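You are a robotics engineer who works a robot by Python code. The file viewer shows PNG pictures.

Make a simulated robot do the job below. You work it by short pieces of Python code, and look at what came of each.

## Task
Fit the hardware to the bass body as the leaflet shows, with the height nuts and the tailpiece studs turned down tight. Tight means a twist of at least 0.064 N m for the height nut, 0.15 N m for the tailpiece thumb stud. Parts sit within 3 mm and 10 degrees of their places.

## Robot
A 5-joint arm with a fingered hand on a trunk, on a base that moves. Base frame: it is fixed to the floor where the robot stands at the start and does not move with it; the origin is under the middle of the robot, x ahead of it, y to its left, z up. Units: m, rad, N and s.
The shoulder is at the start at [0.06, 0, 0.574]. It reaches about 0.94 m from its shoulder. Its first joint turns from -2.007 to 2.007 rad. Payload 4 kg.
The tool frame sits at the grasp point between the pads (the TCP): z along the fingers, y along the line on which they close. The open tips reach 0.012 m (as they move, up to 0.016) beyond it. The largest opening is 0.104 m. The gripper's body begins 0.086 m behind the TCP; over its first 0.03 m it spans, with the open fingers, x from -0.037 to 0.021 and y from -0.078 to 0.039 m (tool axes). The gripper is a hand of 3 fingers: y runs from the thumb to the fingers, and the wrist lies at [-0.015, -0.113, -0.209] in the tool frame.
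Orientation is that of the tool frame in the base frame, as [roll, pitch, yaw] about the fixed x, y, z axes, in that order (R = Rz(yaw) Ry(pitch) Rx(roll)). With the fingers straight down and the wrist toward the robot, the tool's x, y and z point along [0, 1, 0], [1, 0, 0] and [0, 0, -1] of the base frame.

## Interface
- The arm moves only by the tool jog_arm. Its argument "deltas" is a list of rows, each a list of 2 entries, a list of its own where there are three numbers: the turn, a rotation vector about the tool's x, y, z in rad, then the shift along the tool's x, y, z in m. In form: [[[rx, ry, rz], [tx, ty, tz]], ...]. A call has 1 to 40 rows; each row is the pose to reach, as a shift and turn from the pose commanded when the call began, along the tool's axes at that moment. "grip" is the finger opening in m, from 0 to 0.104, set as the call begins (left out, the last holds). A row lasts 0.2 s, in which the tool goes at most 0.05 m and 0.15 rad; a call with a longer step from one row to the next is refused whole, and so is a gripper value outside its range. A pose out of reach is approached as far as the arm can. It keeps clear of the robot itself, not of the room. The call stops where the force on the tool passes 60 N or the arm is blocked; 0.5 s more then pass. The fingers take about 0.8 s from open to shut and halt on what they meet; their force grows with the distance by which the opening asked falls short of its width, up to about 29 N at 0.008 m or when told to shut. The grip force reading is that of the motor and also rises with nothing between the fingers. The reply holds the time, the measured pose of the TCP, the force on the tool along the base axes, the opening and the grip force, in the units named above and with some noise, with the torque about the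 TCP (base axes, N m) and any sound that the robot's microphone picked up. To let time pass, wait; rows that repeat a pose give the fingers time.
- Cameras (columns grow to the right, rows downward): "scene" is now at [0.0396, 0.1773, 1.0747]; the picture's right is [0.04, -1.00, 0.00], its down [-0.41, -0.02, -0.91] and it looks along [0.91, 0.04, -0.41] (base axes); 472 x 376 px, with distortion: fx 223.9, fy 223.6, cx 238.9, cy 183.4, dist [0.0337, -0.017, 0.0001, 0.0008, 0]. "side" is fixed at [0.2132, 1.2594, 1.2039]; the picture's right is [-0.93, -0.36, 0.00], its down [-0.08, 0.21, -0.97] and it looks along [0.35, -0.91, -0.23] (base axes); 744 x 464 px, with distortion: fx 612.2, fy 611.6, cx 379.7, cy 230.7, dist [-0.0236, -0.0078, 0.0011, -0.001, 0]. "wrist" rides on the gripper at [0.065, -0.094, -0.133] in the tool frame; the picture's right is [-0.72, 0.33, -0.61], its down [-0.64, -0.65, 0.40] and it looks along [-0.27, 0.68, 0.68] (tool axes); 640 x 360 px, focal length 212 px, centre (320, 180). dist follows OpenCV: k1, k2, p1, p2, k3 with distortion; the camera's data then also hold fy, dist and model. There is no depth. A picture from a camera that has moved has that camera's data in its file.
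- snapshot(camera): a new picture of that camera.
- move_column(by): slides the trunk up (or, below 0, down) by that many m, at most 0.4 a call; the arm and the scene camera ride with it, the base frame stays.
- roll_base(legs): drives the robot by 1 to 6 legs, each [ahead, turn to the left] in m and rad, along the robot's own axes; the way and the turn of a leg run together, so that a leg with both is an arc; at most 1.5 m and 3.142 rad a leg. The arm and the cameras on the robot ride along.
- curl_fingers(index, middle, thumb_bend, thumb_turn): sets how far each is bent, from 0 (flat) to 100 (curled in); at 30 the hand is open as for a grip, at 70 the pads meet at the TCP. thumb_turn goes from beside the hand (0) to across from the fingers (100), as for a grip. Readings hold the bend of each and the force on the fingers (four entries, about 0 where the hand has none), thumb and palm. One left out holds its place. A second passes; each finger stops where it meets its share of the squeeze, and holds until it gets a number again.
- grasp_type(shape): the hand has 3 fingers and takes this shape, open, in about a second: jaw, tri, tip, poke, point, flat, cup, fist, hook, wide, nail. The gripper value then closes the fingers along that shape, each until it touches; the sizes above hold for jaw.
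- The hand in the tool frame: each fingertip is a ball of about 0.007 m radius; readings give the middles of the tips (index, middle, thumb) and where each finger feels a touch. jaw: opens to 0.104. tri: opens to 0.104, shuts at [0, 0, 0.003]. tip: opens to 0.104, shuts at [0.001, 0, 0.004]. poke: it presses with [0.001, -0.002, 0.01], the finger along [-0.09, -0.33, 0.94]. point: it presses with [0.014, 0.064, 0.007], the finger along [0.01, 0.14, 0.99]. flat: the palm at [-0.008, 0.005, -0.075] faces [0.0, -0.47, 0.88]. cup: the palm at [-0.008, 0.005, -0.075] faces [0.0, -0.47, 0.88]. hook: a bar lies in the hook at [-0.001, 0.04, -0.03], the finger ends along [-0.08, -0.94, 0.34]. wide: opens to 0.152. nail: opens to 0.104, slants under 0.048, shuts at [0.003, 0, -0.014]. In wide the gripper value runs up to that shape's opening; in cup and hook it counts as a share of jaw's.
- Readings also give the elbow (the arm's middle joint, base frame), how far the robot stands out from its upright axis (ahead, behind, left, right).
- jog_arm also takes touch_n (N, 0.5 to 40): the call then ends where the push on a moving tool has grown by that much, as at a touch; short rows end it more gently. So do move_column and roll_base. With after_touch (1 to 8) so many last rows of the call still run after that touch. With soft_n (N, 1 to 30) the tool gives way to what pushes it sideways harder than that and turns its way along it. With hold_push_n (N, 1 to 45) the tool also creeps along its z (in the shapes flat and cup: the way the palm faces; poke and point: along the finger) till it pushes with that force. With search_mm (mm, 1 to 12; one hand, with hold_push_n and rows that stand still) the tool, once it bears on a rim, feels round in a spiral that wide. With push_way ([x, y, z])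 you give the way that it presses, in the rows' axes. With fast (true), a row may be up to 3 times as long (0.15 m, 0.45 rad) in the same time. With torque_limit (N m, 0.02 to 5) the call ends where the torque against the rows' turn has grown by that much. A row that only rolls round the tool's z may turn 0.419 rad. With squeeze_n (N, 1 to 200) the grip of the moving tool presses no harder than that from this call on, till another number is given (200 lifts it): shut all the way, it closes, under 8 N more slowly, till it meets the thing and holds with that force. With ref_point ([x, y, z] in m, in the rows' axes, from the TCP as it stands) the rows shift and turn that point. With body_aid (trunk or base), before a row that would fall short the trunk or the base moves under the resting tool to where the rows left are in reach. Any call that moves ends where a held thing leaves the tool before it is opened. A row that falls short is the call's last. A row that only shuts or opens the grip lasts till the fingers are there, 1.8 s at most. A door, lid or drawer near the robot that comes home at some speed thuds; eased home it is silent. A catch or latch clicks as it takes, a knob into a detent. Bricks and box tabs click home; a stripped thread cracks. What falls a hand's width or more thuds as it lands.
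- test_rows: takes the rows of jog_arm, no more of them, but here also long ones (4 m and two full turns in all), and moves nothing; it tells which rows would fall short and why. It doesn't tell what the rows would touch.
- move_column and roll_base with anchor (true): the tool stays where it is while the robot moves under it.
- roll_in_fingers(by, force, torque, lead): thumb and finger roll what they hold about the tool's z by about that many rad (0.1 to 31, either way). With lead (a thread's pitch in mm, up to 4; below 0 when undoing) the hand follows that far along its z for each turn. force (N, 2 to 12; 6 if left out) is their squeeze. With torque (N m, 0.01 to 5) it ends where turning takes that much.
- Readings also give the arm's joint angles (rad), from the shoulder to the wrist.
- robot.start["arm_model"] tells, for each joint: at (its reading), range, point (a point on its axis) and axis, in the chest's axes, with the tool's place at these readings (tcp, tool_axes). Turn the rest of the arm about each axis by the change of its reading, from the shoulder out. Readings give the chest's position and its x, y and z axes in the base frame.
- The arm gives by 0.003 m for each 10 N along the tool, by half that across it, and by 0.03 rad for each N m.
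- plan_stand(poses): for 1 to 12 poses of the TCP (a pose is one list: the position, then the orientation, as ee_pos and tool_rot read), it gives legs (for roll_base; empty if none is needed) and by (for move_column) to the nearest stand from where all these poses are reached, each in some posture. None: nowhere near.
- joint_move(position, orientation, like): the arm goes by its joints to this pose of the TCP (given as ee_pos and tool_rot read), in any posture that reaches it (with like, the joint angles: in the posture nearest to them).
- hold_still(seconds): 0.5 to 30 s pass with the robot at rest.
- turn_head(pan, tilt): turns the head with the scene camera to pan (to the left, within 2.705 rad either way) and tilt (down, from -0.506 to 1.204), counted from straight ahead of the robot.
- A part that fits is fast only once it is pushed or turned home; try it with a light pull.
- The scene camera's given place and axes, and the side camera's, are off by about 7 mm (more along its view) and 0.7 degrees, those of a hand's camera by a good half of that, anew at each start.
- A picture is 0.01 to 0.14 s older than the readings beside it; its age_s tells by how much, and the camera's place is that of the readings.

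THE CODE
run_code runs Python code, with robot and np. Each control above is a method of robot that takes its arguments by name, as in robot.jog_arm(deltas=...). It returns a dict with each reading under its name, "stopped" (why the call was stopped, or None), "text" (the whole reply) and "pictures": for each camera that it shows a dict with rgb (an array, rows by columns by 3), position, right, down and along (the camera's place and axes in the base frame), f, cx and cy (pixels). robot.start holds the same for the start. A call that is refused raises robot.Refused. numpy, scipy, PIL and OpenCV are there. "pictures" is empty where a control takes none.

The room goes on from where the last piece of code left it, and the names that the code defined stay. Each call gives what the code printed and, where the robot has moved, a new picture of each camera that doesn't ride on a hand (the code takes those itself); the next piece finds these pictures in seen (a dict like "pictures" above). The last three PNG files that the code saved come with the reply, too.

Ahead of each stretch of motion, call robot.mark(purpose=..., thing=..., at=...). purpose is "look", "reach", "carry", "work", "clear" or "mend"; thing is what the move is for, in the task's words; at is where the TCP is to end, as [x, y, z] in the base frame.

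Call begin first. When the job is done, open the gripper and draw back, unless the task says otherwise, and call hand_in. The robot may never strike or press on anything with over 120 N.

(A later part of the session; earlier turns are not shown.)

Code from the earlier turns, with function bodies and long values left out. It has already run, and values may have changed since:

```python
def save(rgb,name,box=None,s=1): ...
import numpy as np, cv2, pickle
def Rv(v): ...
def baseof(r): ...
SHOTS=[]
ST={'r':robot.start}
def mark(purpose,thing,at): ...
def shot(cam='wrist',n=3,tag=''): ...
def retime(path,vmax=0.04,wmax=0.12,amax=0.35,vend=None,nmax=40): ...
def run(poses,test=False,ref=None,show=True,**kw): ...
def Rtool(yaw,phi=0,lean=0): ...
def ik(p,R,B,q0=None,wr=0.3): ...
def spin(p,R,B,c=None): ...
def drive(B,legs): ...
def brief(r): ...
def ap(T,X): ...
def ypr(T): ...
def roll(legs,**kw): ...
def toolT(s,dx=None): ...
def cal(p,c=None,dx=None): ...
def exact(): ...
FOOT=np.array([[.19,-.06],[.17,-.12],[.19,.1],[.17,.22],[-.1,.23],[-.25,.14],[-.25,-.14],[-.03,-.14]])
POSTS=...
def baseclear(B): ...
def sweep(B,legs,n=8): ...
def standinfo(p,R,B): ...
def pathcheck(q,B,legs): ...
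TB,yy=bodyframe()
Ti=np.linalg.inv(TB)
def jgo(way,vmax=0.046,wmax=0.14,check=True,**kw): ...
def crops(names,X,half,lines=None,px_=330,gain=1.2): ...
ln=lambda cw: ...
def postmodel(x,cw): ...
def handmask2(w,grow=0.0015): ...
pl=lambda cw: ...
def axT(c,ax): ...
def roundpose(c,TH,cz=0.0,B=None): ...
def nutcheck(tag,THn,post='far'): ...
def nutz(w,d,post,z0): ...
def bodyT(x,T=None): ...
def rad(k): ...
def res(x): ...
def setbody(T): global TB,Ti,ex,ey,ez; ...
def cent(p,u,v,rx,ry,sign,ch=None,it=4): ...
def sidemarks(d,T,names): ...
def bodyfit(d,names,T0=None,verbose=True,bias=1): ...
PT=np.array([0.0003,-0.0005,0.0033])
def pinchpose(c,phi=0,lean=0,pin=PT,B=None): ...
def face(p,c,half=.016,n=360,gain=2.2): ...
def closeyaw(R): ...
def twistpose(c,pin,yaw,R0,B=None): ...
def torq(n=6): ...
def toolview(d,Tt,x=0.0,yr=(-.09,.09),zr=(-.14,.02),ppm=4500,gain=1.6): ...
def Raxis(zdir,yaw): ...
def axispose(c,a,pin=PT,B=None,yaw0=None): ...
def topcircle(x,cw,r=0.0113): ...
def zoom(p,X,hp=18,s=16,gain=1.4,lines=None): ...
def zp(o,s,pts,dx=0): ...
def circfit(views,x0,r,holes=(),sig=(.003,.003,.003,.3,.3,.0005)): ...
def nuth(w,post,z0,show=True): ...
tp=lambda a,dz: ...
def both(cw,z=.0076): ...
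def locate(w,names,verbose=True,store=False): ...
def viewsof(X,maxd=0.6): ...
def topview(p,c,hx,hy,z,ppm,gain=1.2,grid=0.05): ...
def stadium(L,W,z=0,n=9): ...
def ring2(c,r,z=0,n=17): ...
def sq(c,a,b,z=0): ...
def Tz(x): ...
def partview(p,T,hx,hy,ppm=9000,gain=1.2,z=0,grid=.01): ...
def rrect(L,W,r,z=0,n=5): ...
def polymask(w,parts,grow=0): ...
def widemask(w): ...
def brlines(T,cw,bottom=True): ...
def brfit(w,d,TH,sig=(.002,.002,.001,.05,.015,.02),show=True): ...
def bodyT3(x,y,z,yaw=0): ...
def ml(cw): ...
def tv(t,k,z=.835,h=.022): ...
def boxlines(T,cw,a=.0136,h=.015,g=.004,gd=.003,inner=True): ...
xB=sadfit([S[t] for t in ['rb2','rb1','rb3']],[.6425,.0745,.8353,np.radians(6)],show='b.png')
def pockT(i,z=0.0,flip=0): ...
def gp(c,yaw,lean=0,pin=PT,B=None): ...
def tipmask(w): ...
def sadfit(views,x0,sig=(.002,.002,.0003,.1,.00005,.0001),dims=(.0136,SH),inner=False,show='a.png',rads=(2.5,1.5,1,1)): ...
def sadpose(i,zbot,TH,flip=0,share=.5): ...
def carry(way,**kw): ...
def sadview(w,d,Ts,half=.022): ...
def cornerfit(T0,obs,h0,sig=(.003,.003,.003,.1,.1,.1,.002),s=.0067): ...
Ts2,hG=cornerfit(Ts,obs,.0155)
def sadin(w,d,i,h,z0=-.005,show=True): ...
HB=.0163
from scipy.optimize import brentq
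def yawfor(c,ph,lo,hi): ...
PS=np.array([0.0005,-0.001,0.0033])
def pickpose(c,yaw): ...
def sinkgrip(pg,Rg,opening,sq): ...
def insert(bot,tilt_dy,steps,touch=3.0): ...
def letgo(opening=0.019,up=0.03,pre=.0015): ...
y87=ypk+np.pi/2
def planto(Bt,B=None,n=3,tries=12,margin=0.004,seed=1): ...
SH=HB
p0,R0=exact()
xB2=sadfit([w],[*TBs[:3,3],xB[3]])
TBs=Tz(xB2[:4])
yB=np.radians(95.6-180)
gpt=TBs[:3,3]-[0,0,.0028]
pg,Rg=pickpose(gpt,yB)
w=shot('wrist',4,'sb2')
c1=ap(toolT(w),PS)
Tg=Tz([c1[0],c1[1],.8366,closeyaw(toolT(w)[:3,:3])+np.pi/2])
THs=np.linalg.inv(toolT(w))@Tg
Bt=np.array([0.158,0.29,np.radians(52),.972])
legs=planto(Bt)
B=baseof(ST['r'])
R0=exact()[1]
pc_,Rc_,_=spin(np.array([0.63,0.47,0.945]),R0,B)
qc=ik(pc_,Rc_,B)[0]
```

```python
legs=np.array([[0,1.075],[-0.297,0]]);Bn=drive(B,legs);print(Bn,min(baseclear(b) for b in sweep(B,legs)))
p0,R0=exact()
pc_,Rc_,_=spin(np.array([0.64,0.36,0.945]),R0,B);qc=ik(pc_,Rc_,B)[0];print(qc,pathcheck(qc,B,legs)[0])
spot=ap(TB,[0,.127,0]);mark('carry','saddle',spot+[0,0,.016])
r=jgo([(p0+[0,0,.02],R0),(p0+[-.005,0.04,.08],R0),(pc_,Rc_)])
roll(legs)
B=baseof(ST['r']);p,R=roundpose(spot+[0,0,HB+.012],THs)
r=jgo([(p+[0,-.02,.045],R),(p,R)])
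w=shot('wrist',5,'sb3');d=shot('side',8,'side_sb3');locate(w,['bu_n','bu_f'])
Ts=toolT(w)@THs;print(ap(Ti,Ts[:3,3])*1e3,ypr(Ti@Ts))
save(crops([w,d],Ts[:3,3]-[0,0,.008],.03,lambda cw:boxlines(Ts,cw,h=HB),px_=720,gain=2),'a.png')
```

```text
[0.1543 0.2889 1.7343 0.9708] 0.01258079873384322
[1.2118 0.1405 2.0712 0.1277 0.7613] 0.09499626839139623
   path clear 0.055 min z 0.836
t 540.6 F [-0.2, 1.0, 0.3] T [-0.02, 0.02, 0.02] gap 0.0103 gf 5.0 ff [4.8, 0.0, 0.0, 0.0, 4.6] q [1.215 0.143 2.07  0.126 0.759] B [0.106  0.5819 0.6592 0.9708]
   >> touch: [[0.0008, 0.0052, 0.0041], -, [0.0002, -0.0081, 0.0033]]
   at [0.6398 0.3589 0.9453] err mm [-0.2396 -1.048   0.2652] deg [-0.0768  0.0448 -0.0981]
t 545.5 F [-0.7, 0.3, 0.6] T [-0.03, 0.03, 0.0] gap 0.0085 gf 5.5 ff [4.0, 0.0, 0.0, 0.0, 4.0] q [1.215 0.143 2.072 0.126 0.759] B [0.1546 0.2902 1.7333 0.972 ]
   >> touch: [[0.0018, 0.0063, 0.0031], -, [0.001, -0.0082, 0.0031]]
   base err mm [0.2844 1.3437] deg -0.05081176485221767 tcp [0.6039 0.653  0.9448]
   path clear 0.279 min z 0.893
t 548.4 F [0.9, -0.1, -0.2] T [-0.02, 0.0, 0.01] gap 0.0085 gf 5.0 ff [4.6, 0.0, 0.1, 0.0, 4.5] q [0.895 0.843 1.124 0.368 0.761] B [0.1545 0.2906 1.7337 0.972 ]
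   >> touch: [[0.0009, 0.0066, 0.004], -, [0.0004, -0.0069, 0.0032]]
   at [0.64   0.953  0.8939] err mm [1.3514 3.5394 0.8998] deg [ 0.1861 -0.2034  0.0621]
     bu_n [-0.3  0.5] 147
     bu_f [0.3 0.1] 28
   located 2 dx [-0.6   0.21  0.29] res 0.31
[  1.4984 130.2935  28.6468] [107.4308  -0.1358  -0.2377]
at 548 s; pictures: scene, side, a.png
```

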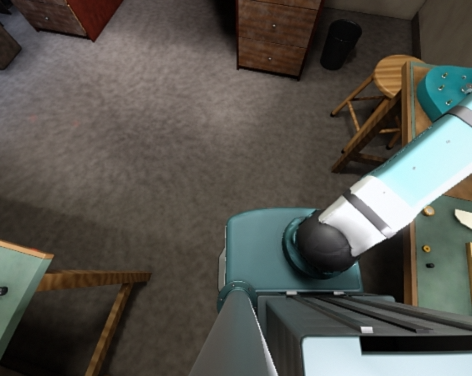

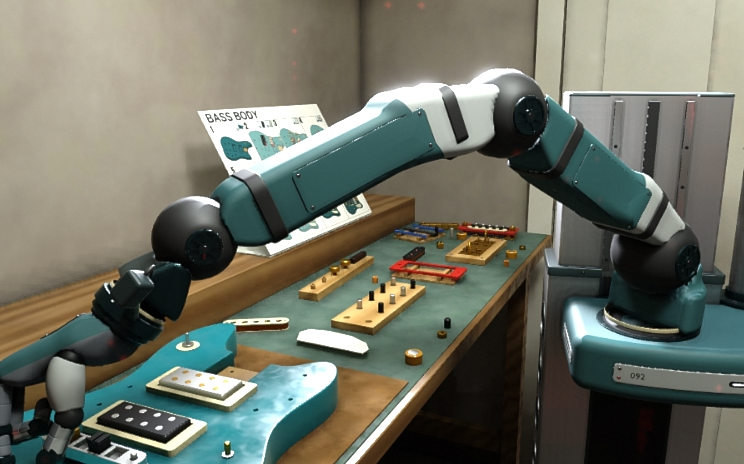

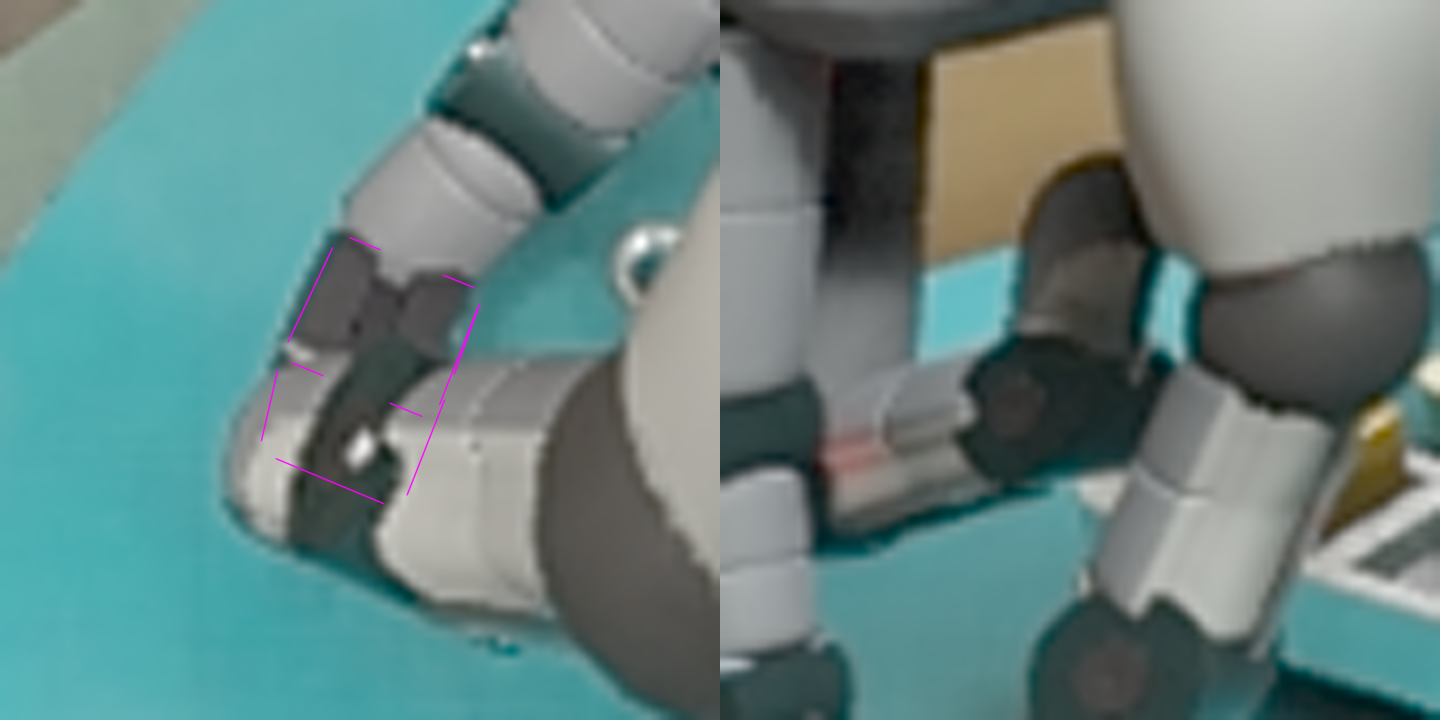

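```python
import inspect
brief(ST['r']) if 'brief' in globals() else None
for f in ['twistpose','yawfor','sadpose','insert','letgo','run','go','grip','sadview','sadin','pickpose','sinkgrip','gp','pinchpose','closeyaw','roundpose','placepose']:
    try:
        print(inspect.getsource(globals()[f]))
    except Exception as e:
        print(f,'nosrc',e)
```

```text
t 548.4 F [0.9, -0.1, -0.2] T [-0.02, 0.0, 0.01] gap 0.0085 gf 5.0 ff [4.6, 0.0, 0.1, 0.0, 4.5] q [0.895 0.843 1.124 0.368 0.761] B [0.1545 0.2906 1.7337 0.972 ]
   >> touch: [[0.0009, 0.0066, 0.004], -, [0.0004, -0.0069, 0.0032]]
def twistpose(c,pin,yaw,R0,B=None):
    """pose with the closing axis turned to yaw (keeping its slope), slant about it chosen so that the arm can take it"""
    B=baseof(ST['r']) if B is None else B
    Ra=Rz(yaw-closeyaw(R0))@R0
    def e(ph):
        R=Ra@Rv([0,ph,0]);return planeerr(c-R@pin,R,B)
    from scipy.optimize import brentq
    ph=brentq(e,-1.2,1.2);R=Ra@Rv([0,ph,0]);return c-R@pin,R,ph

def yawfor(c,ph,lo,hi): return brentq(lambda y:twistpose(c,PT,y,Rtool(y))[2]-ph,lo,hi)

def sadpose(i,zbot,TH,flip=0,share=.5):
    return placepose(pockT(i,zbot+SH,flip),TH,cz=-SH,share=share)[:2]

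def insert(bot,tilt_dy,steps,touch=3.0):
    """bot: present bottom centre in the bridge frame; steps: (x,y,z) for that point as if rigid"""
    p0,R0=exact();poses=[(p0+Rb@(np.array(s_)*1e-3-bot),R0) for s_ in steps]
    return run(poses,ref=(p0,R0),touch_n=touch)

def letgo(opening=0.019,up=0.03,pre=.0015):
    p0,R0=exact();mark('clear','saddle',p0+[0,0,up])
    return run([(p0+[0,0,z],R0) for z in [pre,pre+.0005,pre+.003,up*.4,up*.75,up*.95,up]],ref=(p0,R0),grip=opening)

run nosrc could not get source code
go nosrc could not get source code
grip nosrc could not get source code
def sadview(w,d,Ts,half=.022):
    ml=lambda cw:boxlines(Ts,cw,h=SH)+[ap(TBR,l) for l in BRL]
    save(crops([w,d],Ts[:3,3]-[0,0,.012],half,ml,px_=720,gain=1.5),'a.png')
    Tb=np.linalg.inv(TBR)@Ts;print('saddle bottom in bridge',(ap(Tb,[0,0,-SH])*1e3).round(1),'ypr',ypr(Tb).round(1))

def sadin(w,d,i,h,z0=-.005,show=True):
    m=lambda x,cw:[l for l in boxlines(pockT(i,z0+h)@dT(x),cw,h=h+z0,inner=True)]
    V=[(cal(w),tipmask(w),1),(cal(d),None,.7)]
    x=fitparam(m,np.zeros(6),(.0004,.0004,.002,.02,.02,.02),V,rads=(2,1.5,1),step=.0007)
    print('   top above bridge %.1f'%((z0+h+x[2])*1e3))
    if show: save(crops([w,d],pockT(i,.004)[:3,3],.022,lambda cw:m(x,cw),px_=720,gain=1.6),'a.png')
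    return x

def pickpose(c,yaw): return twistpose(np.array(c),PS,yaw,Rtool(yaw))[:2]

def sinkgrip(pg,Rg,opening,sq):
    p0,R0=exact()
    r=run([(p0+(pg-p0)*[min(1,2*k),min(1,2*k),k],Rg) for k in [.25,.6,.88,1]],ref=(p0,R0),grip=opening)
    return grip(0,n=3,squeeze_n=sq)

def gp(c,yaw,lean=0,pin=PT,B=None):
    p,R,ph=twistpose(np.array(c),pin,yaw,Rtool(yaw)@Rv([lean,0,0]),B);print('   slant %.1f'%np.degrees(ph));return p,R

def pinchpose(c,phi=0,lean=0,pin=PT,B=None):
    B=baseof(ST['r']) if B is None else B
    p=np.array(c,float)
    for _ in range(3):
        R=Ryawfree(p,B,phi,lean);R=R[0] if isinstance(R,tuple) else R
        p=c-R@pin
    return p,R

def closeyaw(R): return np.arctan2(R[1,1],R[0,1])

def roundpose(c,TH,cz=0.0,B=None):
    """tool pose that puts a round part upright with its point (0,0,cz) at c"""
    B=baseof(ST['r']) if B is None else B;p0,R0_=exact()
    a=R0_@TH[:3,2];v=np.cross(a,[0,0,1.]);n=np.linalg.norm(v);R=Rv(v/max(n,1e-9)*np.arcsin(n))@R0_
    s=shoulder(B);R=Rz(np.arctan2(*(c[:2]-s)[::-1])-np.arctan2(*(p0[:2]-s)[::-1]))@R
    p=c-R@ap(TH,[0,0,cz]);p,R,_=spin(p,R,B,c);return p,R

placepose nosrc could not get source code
at 548 s; pictures: none, as the robot has not moved
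```

```python
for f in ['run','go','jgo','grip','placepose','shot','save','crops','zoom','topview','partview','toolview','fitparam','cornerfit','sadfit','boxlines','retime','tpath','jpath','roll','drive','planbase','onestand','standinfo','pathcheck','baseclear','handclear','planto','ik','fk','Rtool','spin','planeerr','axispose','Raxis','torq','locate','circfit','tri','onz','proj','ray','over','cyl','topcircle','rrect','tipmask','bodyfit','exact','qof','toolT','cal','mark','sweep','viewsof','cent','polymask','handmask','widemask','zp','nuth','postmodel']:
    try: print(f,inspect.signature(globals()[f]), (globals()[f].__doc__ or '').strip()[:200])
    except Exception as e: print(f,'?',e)
print(THs.round(4),SH,HB,hG)
p0,R0=exact();print(p0,np.degrees(closeyaw(R0)))
w=shot('wrist',1,'c0w');d=shot('side',1,'c0d')
save(w['rgb'],'a.png');save(d['rgb'],'b.png')
```

```text
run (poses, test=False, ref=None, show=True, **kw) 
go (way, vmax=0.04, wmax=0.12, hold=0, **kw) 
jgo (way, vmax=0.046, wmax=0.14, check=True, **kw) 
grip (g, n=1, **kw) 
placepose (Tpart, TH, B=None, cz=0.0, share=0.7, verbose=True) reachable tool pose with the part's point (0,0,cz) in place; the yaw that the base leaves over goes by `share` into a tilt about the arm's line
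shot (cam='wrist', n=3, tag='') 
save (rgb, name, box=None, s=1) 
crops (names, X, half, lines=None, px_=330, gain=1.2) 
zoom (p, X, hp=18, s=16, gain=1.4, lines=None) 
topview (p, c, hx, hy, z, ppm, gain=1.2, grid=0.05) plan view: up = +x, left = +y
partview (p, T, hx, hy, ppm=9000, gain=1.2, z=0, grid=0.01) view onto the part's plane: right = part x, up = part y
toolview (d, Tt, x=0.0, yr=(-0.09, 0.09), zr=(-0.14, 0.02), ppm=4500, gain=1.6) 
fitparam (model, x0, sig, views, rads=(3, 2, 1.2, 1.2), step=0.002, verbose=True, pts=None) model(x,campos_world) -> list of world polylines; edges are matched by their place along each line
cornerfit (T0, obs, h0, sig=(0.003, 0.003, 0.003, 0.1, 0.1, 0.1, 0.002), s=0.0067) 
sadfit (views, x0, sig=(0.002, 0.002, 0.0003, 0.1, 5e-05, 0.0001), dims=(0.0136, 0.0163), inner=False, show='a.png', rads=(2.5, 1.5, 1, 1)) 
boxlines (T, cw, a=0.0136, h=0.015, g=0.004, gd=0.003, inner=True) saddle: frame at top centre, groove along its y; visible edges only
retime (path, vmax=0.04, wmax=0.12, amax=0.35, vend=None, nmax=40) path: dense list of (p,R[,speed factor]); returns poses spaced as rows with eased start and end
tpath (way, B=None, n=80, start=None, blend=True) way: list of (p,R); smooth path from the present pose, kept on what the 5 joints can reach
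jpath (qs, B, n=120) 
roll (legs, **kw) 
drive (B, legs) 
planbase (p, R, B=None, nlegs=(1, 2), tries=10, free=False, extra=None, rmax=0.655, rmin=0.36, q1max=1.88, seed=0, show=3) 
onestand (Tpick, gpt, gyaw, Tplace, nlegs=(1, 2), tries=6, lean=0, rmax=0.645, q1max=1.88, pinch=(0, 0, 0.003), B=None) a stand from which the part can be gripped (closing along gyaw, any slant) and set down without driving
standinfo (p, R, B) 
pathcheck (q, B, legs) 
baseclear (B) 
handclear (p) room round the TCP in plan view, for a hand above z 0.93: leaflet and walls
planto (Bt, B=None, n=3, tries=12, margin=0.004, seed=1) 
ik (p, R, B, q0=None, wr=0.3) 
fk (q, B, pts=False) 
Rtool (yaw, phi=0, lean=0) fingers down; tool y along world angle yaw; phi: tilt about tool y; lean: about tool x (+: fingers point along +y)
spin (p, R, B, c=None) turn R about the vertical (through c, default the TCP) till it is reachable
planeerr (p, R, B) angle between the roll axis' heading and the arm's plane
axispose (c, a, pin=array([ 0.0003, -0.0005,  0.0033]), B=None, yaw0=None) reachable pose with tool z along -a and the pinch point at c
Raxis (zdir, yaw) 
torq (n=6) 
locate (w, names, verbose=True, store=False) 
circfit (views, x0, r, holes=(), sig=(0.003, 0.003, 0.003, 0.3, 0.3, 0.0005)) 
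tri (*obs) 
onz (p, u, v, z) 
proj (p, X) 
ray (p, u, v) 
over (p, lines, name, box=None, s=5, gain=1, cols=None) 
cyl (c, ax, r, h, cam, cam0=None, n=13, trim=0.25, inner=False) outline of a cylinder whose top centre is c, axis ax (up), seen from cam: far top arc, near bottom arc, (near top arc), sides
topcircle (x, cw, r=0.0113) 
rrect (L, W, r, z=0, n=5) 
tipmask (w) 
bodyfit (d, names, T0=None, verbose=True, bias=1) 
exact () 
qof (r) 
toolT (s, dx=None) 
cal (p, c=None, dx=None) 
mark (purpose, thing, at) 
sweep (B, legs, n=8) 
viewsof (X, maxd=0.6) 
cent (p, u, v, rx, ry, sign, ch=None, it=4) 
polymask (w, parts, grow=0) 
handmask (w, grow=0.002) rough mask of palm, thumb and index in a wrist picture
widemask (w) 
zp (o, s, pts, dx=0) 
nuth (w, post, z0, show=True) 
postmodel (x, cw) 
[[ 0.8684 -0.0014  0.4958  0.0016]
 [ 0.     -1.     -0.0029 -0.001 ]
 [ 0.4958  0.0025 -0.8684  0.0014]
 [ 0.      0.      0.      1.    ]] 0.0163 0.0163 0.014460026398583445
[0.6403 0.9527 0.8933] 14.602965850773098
at 548 s; pictures: a.png, b.png
```

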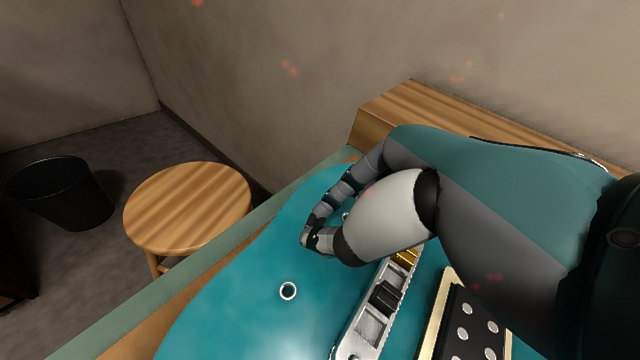

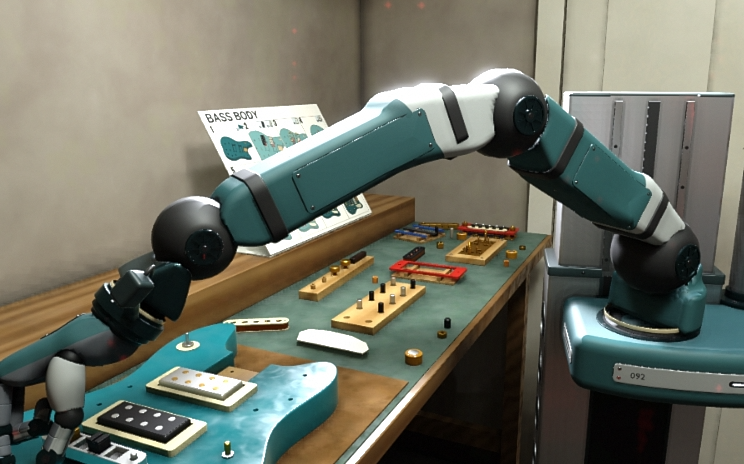

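```python
p0,R0=exact();T0_=np.eye(4);T0_[:3,:3]=R0;T0_[:3,3]=p0
Ts=T0_@THs;print('top',ap(Ti,Ts[:3,3])*1e3,ypr(Ts))
B=baseof(ST['r'])
cP3=pockT(3,SH-.003)[:3,3];y87=closeyaw(pockT(3,0)[:3,:3]);print(np.degrees(y87))
p,R,phP=twistpose(cP3,PT,y87,Rtool(y87));print('slant at P3',np.degrees(phP),ik(p,R,B))
c=p0+R0@PT
y0=closeyaw(R0);y1=yawfor(c,phP,np.radians(60),np.radians(100));print(np.degrees([y0,y1]))
for k in np.linspace(0,1,5):
    p,R,ph=twistpose(c-[0,0,.013],PT,y0+(y1-y0)*k,R0);print(np.degrees(ph).round(1),ik(p,R,B))
print(ST['r'].keys())
```

```text
top [  1.4984 130.2935  28.6468] [104.6031  -0.1358  -0.2377]
87.39842471460146
slant at P3 -37.17980276951197 (array([ 0.8842,  0.6775,  1.3921,  0.1909, -0.9001]), np.float64(7.495475539862096e-06), np.float64(8.132061781421282e-05))
[14.603  90.9122]
-0.0 (array([0.8959, 0.8586, 1.1348, 0.3416, 0.7603]), np.float64(1.513435071782068e-05), np.float64(0.00018401729233793654))
-18.1 (array([0.8827, 0.9799, 0.8298, 0.6575, 0.3317]), np.float64(1.0667210639143245e-05), np.float64(0.00015246863496870937))
-32.1 (array([ 0.8649,  1.044 ,  0.6876,  0.7618, -0.0652]), np.float64(8.523767956439093e-06), np.float64(0.00012714911333774962))
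-46.6 (array([ 0.8445,  0.9914,  0.8   ,  0.6488, -0.4628]), np.float64(7.642953784233615e-06), np.float64(0.00010671893937814576))
-67.1 (array([ 0.8228,  0.8551,  1.1356,  0.268 , -0.9001]), np.float64(7.436898610188218e-06), np.float64(8.577688928945479e-05))
dict_keys(['stopped', 'text', 't', 'ee_pos', 'tool_rot', 'contact_force', 'torque', 'finger_gap', 'grip_force', 'shape', 'bend', 'finger forces', 'fingertips', 'touch', 'joint angles', 'elbow', "joints allow a turn about the tool's z of", 'trunk travel left (down, up)', 'robot x, y, heading', 'stands out', 'chest position', 'chest axes', 'head pan, tilt', 'pictures'])
at 548 s; pictures: none, as the robot has not moved
```

```python
mark('carry','black saddle',p0-[0,0,.013])
r=run([(p0-[0,0,z],R0) for z in [.004,.008,.0105,.012,.0135,.015]],ref=(p0,R0),touch_n=1.8,squeeze_n=4)
p1,R1=exact();print(p1-p0, r['stopped'])
```

```text
t 550.2 F [0.7, -0.6, 1.4] T [-0.02, -0.04, 0.02] gap 0.012 gf 4.2 ff [4.2, 0.0, 0.0, 0.0, 4.1] q [0.897 0.848 1.15  0.335 0.759] B [0.1545 0.2905 1.7336 0.9719]
   >> touch: [[0.0005, 0.007, 0.0045], -, [0.0011, -0.0072, 0.0021]] | stopped in row 6: the force on the tool changed by as much as was asked; the commanded pose now lies on the row's line, as far along as the tool got
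   err mm [-1.0664 -1.5307  2.9823] rot deg [ 0.0618 -0.0408  0.0024]
[-0.0004 -0.002  -0.0117] stopped in row 6: the force on the tool changed by as much as was asked; the commanded pose now lies on the row's line, as far along as the tool got
at 550 s; pictures: scene, side
```

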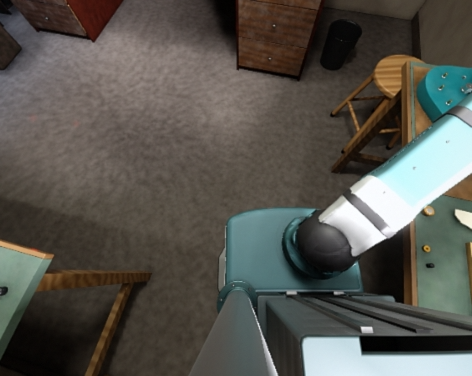

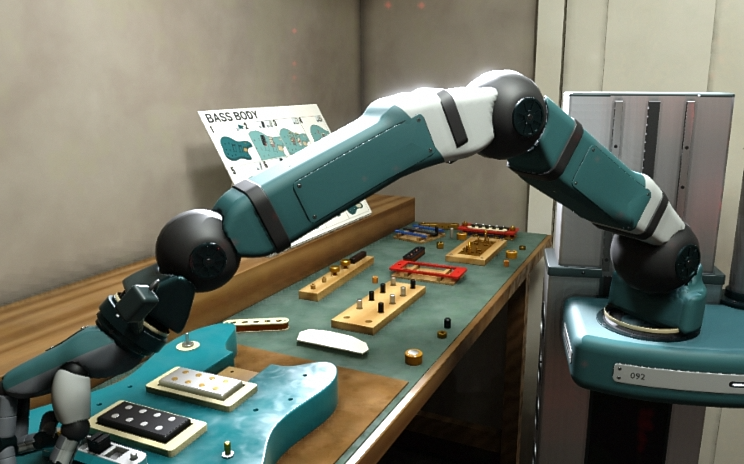

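```python
p0,R0=exact();c=p0+R0@np.array([.0008,0,.0033]);PV=np.array([.0008,0,.0033])
y0=closeyaw(R0);y1=yawfor(c,np.radians(-35),np.radians(60),np.radians(100))
path=[twistpose(c-[0,0,.0008*k],PV,y0+(y1-y0)*k,R0)[:2] for k in np.linspace(0,1,60)]
poses=retime(path,vmax=.03,wmax=.10);print(len(poses),np.degrees(y1))
mark('work','black saddle',poses[-1][0])
r=run(poses,ref=(p0,R0))
w=shot('wrist',3,'pvB');d=shot('side',3,'pvBd')
p1,R1=exact();c1=p1+R1@PV;print((c1-c)*1e3,ap(Ti,c1)*1e3)
save(w['rgb'],'a.png',s=2)
```

```text
20 89.29929636206982
t 554.7 F [-0.7, -0.2, 1.7] T [-0.01, -0.01, 0.01] gap 0.0123 gf 4.1 ff [4.4, 0.0, 0.0, 0.0, 4.4] q [ 0.827  0.857  1.117  0.311 -0.864] B [0.1544 0.2904 1.7336 0.972 ]
   >> touch: [[0.0003, 0.0073, 0.0041], -, [0.0004, -0.0074, 0.0017]]
   err mm [-0.9916 -1.3666 -0.5717] rot deg [-0.2774  0.121  -0.1061]
[-0.7159 -1.6631 -1.3142] [  1.4082 127.1006  13.5149]
at 555 s; pictures: scene, side, a.png
```

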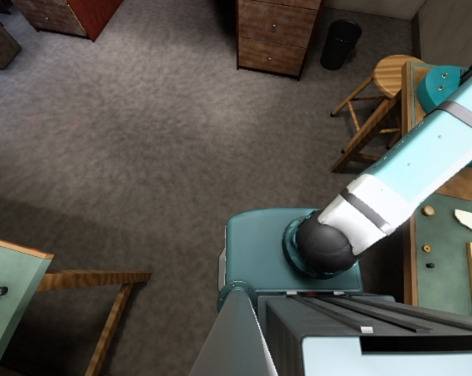

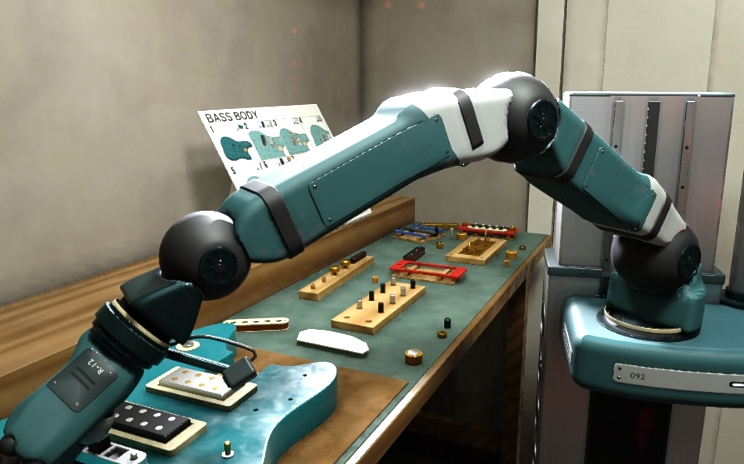

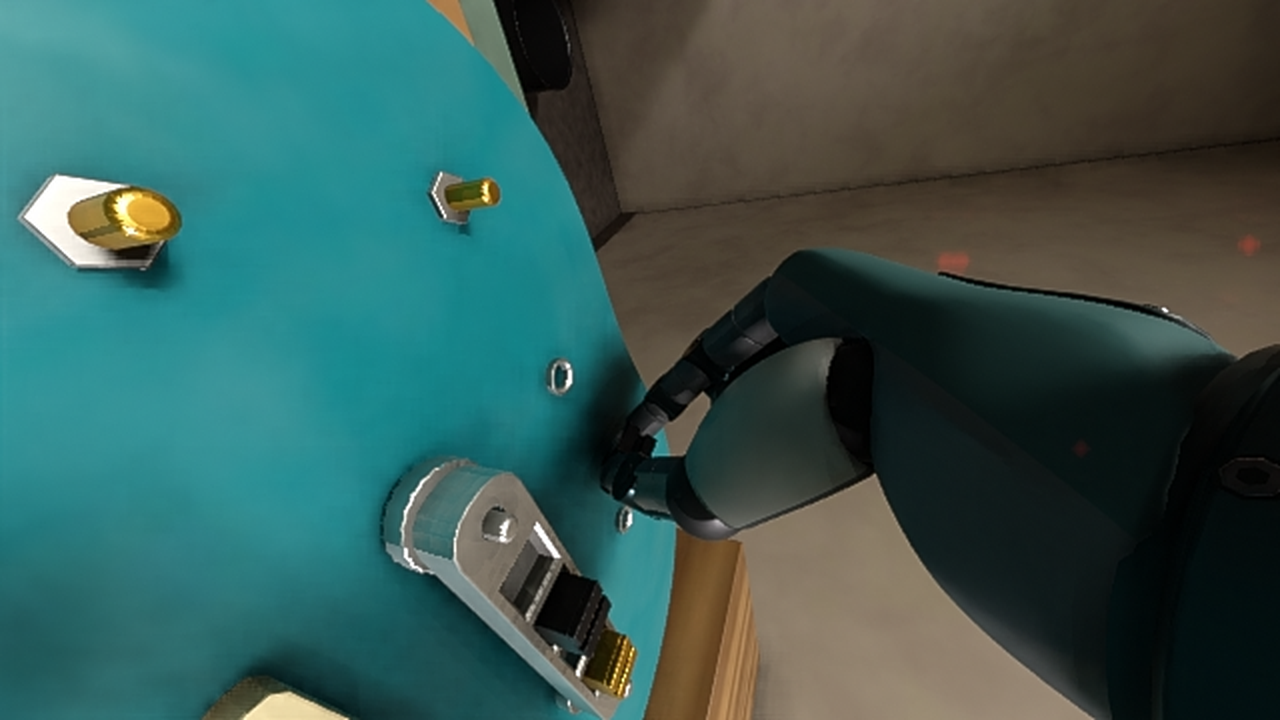

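```python
Ts=bodyT3(0,0,0,0) if False else None
yaw=closeyaw(R1)-np.pi/2
Tsad=Tz([c1[0],c1[1],ap(TB,[0,.127,0])[2]+SH,yaw])
im,o=zoom(w,Tsad[:3,3]-[0,0,.008],hp=28,s=14,gain=3.0)
im2,o=zoom(w,Tsad[:3,3]-[0,0,.008],hp=28,s=14,gain=3.0,lines=boxlines(Tsad,cal(w)['position'],h=SH))
save(np.hstack([np.array(im),np.array(im2)]),'a.png')
```

```text
Traceback (most recent call last):
  File "code182", line 5, in <module>
    im2,o=zoom(w,Tsad[:3,3]-[0,0,.008],hp=28,s=14,gain=3.0,lines=boxlines(Tsad,cal(w)['position'],h=SH))
          ~~~~^^^^^^^^^^^^^^^^^^^^^^^^^^^^^^^^^^^^^^^^^^^^^^^^^^^^^^^^^^^^^^^^^^^^^^^^^^^^^^^^^^^^^^^^^^
  File "code108", line 7, in zoom
    im=over(p,lines(cal(p)['position']) if lines else [],None,(u0,v0,u0+2*hp,v0+2*hp),s,gain);return im,(u0,v0)
              ~~~~~^^^^^^^^^^^^^^^^^^^^
TypeError: 'list' object is not callable
at 555 s; pictures: none, as the robot has not moved
```

```python
im2,o=zoom(w,Tsad[:3,3]-[0,0,.008],hp=28,s=14,gain=3.0,lines=lambda cw:boxlines(Tsad,cw,h=SH))
save(np.hstack([np.array(im),np.array(im2)]),'a.png')
```

```text
at 555 s; pictures: a.png
```

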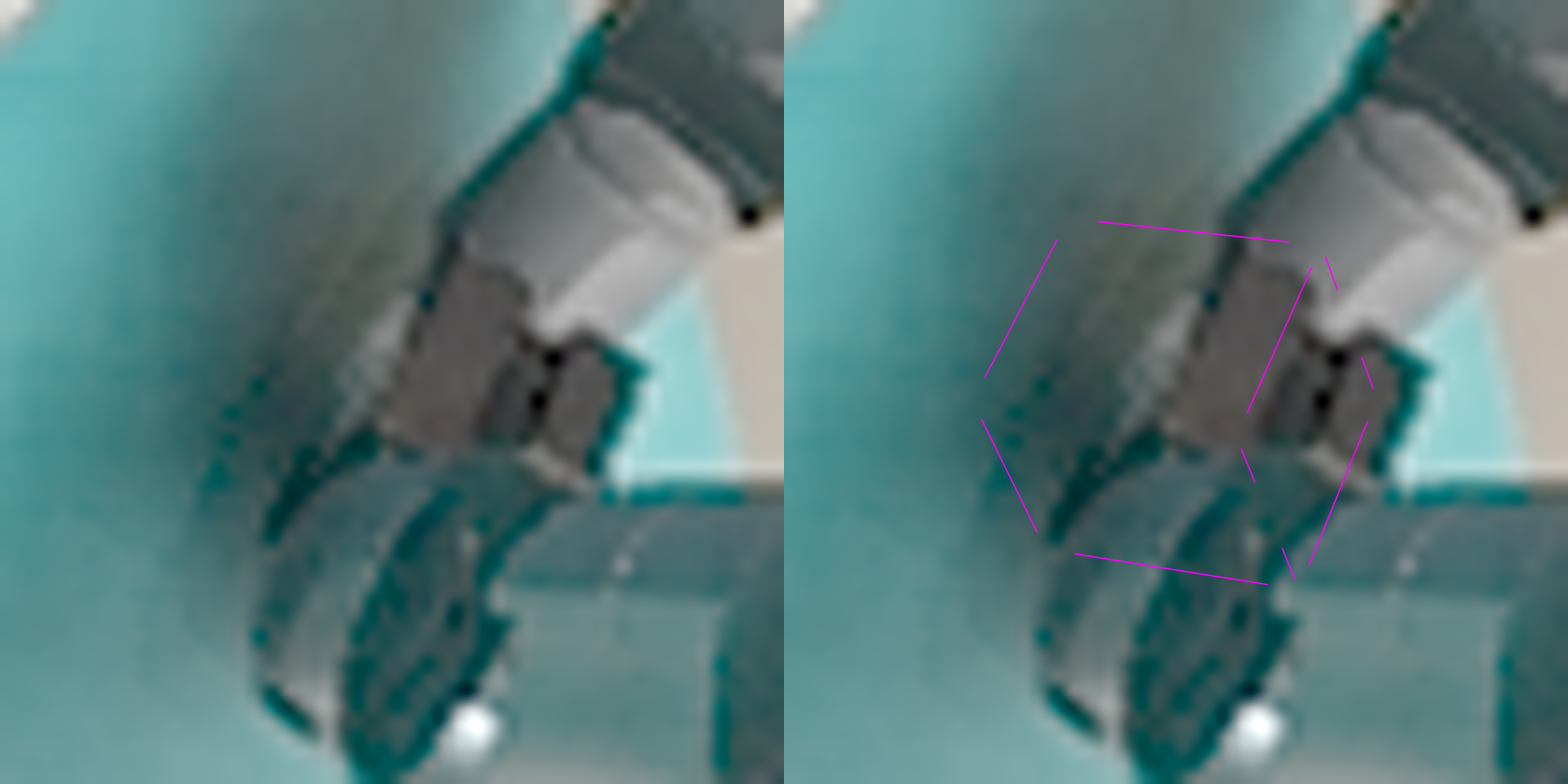

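```python
S={s['tag']:s for s in SHOTS}
w0=S['c0w']
T1=np.eye(4);T1[:3,:3]=R1;T1[:3,3]=p1
Trig=T1@THs
from PIL import Image
def cropz(p,o,hp,s,gain):
    a=np.clip(p['rgb'][o[1]:o[1]+2*hp,o[0]:o[0]+2*hp].astype(float)*gain,0,255).astype(np.uint8)
    return np.array(Image.fromarray(a).resize((2*hp*s,2*hp*s),Image.BICUBIC))
print(o)
im0=cropz(w0,(int(o[0]),int(o[1])),28,14,2.2)
im3,_=zoom(w,Tsad[:3,3]-[0,0,.008],hp=28,s=14,gain=3.0,lines=lambda cw:boxlines(Trig,cw,h=SH))
save(np.hstack([im0,np.array(im3)]),'a.png')
print(robot.hold_still(seconds=.5)['contact_force'] if False else '')
```

```text
(282, 194)
at 555 s; pictures: a.png
```

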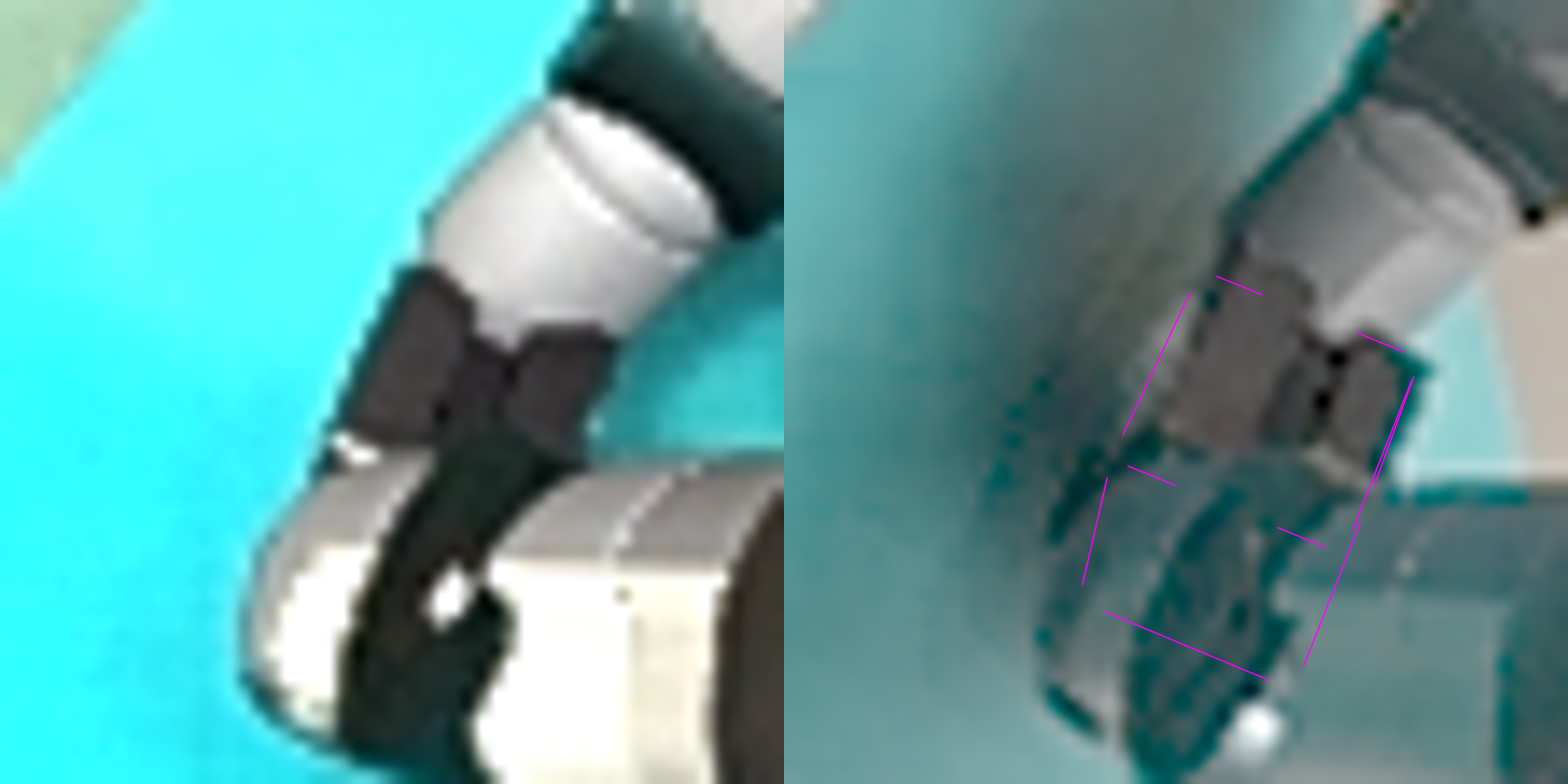

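```python
p0,R0=exact();c=p0+R0@PV
y0=closeyaw(R0);y1=yawfor(c,np.radians(19),np.radians(10),np.radians(60));print(np.degrees(y1))
zb=ap(TB,[0,.127,0])[2]
def hgt(k): return 0.0035*min(1,k*3)
path=[twistpose(c+[0,0,hgt(k)],PV,y0+(y1-y0)*k,R0)[:2] for k in np.linspace(0,1,60)]
poses=retime(path,vmax=.04,wmax=.13);print(len(poses))
mark('mend','black saddle',poses[-1][0])
r=run(poses,ref=(p0,R0))
p1,R1=exact();c1=p1+R1@PV;print(ap(Ti,c1)*1e3)
w=shot('wrist',3,'pvB2')
T1=np.eye(4);T1[:3,:3]=R1;T1[:3,3]=p1;Trig=T1@THs;print(ypr(Trig))
im3,_=zoom(w,Trig[:3,3]-[0,0,.008],hp=28,s=14,gain=2.0,lines=lambda cw:boxlines(Trig,cw,h=SH))
save(np.array(im3),'a.png')
```

```text
24.893163980241123
14
t 557.7 F [-0.4, -0.3, -0.9] T [0.01, -0.03, -0.01] gap 0.0119 gf 3.8 ff [4.1, 0.1, 0.0, 0.0, 4.1] q [0.892 0.915 0.963 0.553 0.517] B [0.1545 0.2906 1.7337 0.972 ]
   >> touch: [[0.0005, 0.0072, 0.0044], -, [0.0002, -0.0069, 0.0035]]
   err mm [ 0.2015  0.7575 -0.2616] rot deg [-0.1887  0.0946  0.0313]
[  1.4021 127.5275  16.5488]
[115.0085  10.8985   0.0991]
at 558 s; pictures: scene, side, a.png
```

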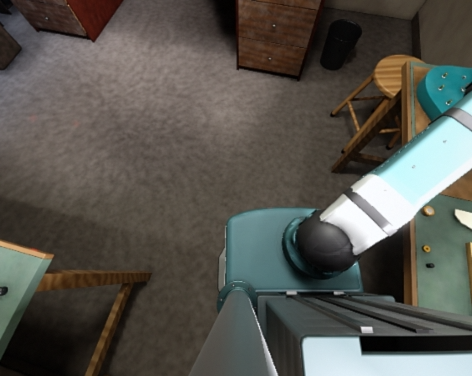

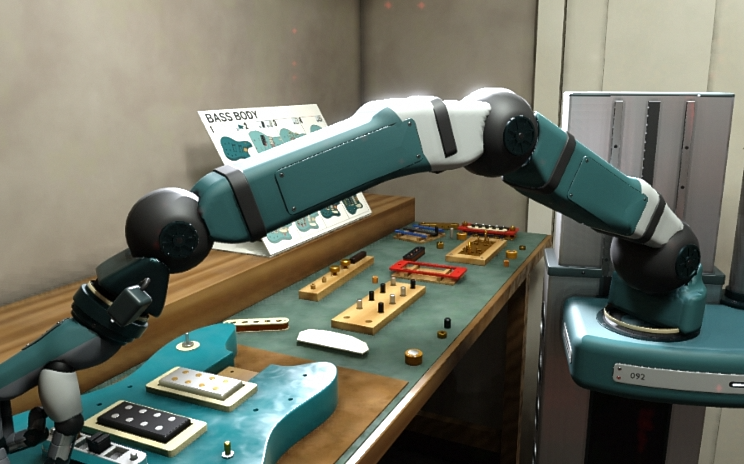

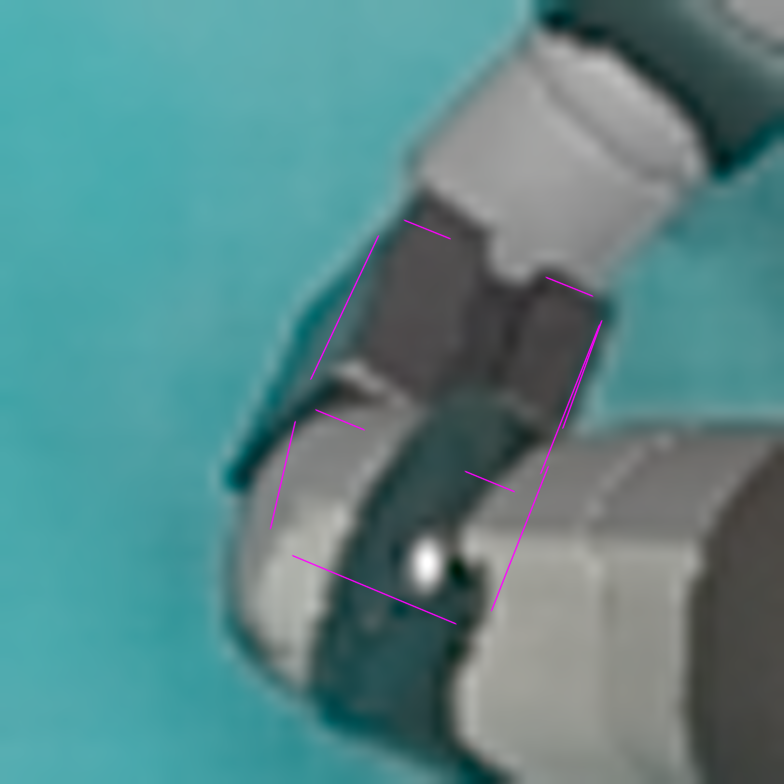

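```python
def rotin(TH,ang,dz=0,piv=PV):
    M=np.eye(4);M[:3,:3]=Rv([0,ang,0]);M[:3,3]=piv-M[:3,:3]@piv
    return M@TH@Tz([0,0,dz,0])
ims=[]
for a in [-15,-30,15,30]:
    Tt_=T1@rotin(THs,np.radians(a));print(a,ypr(Tt_).round(1))
    im3,o=zoom(w,Trig[:3,3]-[0,0,.008],hp=24,s=12,gain=2.0,lines=lambda cw:boxlines(Tt_,cw,h=SH));ims.append(np.array(im3))
save(np.vstack([np.hstack(ims[:2]),np.hstack(ims[2:])]),'a.png')
```

```text
-15 [115.1  25.9   0.1]
-30 [115.2  40.9   0.2]
15 [114.9  -4.1   0.1]
30 [114.9 -19.1   0.1]
at 558 s; pictures: a.png
```

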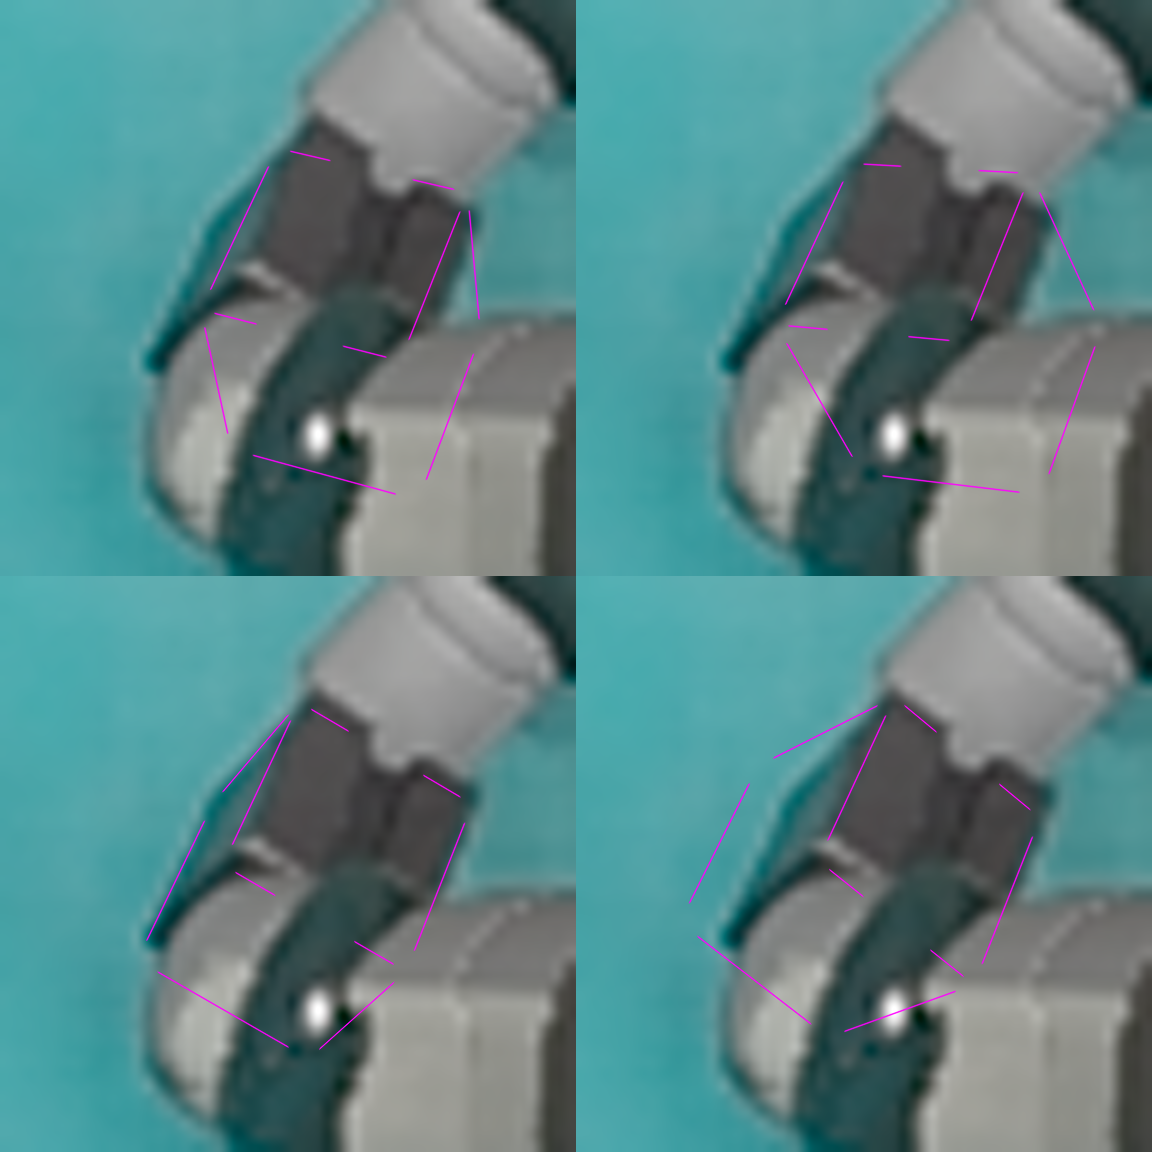

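```python
p0,R0=exact();c=p0+R0@PV
mark('mend','black saddle',p0-[0,0,.005])
r=run([(p0-[0,0,z],R0) for z in [.0015,.003,.0042,.0052,.0058,.006,.006,.006]],ref=(p0,R0),squeeze_n=2)
p1,R1=exact();c1=p1+R1@PV;print(ap(Ti,c1)*1e3,r['text'][-400:])
```

```text
t 559.3 F [-0.1, 0.7, 2.0] T [0.03, 0.02, 0.0] gap 0.0103 gf 2.3 ff [2.1, 0.0, 0.0, 0.0, 2.2] q [0.892 0.92  0.969 0.545 0.517] B [0.1544 0.2904 1.7337 0.972 ]
   >> mean force: [-0.42, 0.26, 2.93] | touch: [[0.0009, 0.0071, 0.0042], -, [0.0005, -0.0073, 0.0035]]
   err mm [0.3813 0.4228 1.9013] rot deg [ 0.0214 -0.12    0.1391]
[  1.9977 127.3325  11.5107] 0.0, 0.545, 0.517]
elbow: [0.3391, 0.5674, 1.1461]
joints allow a turn about the tool's z of: [0.0, 0.0]
trunk travel left (down, up): [-0.485, 0.505]
robot x, y, heading: [0.148, 0.2915, 1.731]
stands out: [0.586, 0.286, 0.326, 0.639]
chest position: [0.1544, 0.2904, 0.972]
chest axes: [[-0.1622, 0.9868, 0.0001], [-0.9868, -0.1622, -0.0002], [-0.0001, -0.0002, 1.0]]
head pan, tilt: [0.002, 1.203]
at 559 s; pictures: scene, side
```

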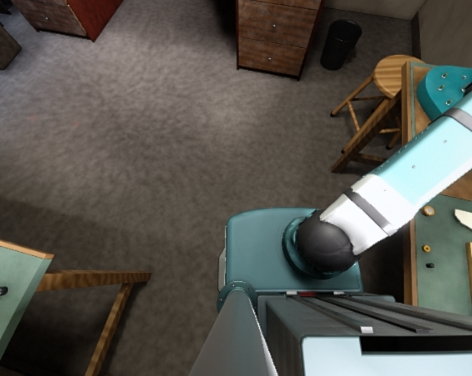

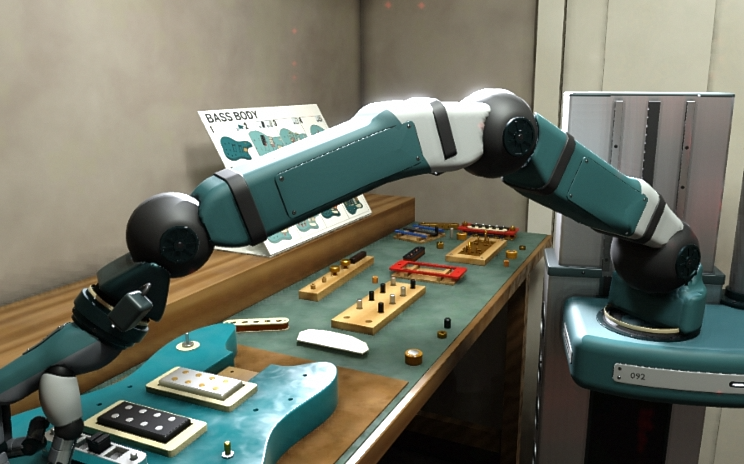

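```python
def pivot(ph1,dz,lo=10,hi=100,piv=PV):
    p0,R0=exact();c=p0+R0@piv
    y0=closeyaw(R0);y1=yawfor(c,np.radians(ph1),np.radians(lo),np.radians(hi))
    path=[twistpose(c-[0,0,dz*k],piv,y0+(y1-y0)*k,R0)[:2] for k in np.linspace(0,1,60)]
    poses=retime(path,vmax=.03,wmax=.11)
    return poses,(p0,R0)
def upview(w,zb,piv=PV,gain=2.0):
    p1,R1=exact();c1=p1+R1@piv
    Tsad=Tz([c1[0],c1[1],zb+SH,closeyaw(R1)-np.pi/2])
    a,o=zoom(w,Tsad[:3,3]-[0,0,.008],hp=24,s=14,gain=gain)
    b,o=zoom(w,Tsad[:3,3]-[0,0,.008],hp=24,s=14,gain=gain,lines=lambda cw:boxlines(Tsad,cw,h=SH))
    save(np.hstack([np.array(a),np.array(b)]),'a.png');return Tsad,o
poses,ref=pivot(-10,.0004)
mark('work','black saddle',poses[-1][0])
r=run(poses,ref=ref)
p1,R1=exact();c1=p1+R1@PV;print(ap(Ti,c1)*1e3)
w=shot('wrist',3,'pvB3');Tsad,o=upview(w,zb)
```

```text
t 562.2 F [0.2, -0.3, 0.7] T [0.01, 0.02, 0.01] gap 0.0112 gf 2.0 ff [1.5, 0.1, 0.0, 0.0, 1.6] q [ 0.857  1.018  0.747  0.712 -0.279] B [0.1545 0.2906 1.7336 0.9719]
   >> touch: [[0.0011, 0.0057, 0.0038], -, [0.001, -0.0075, 0.0019]]
   err mm [-0.9218  1.1863  0.5161] rot deg [ 0.2181  0.034  -0.2351]
[  1.7053 128.1852  10.6585]
at 562 s; pictures: scene, side, a.png
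```

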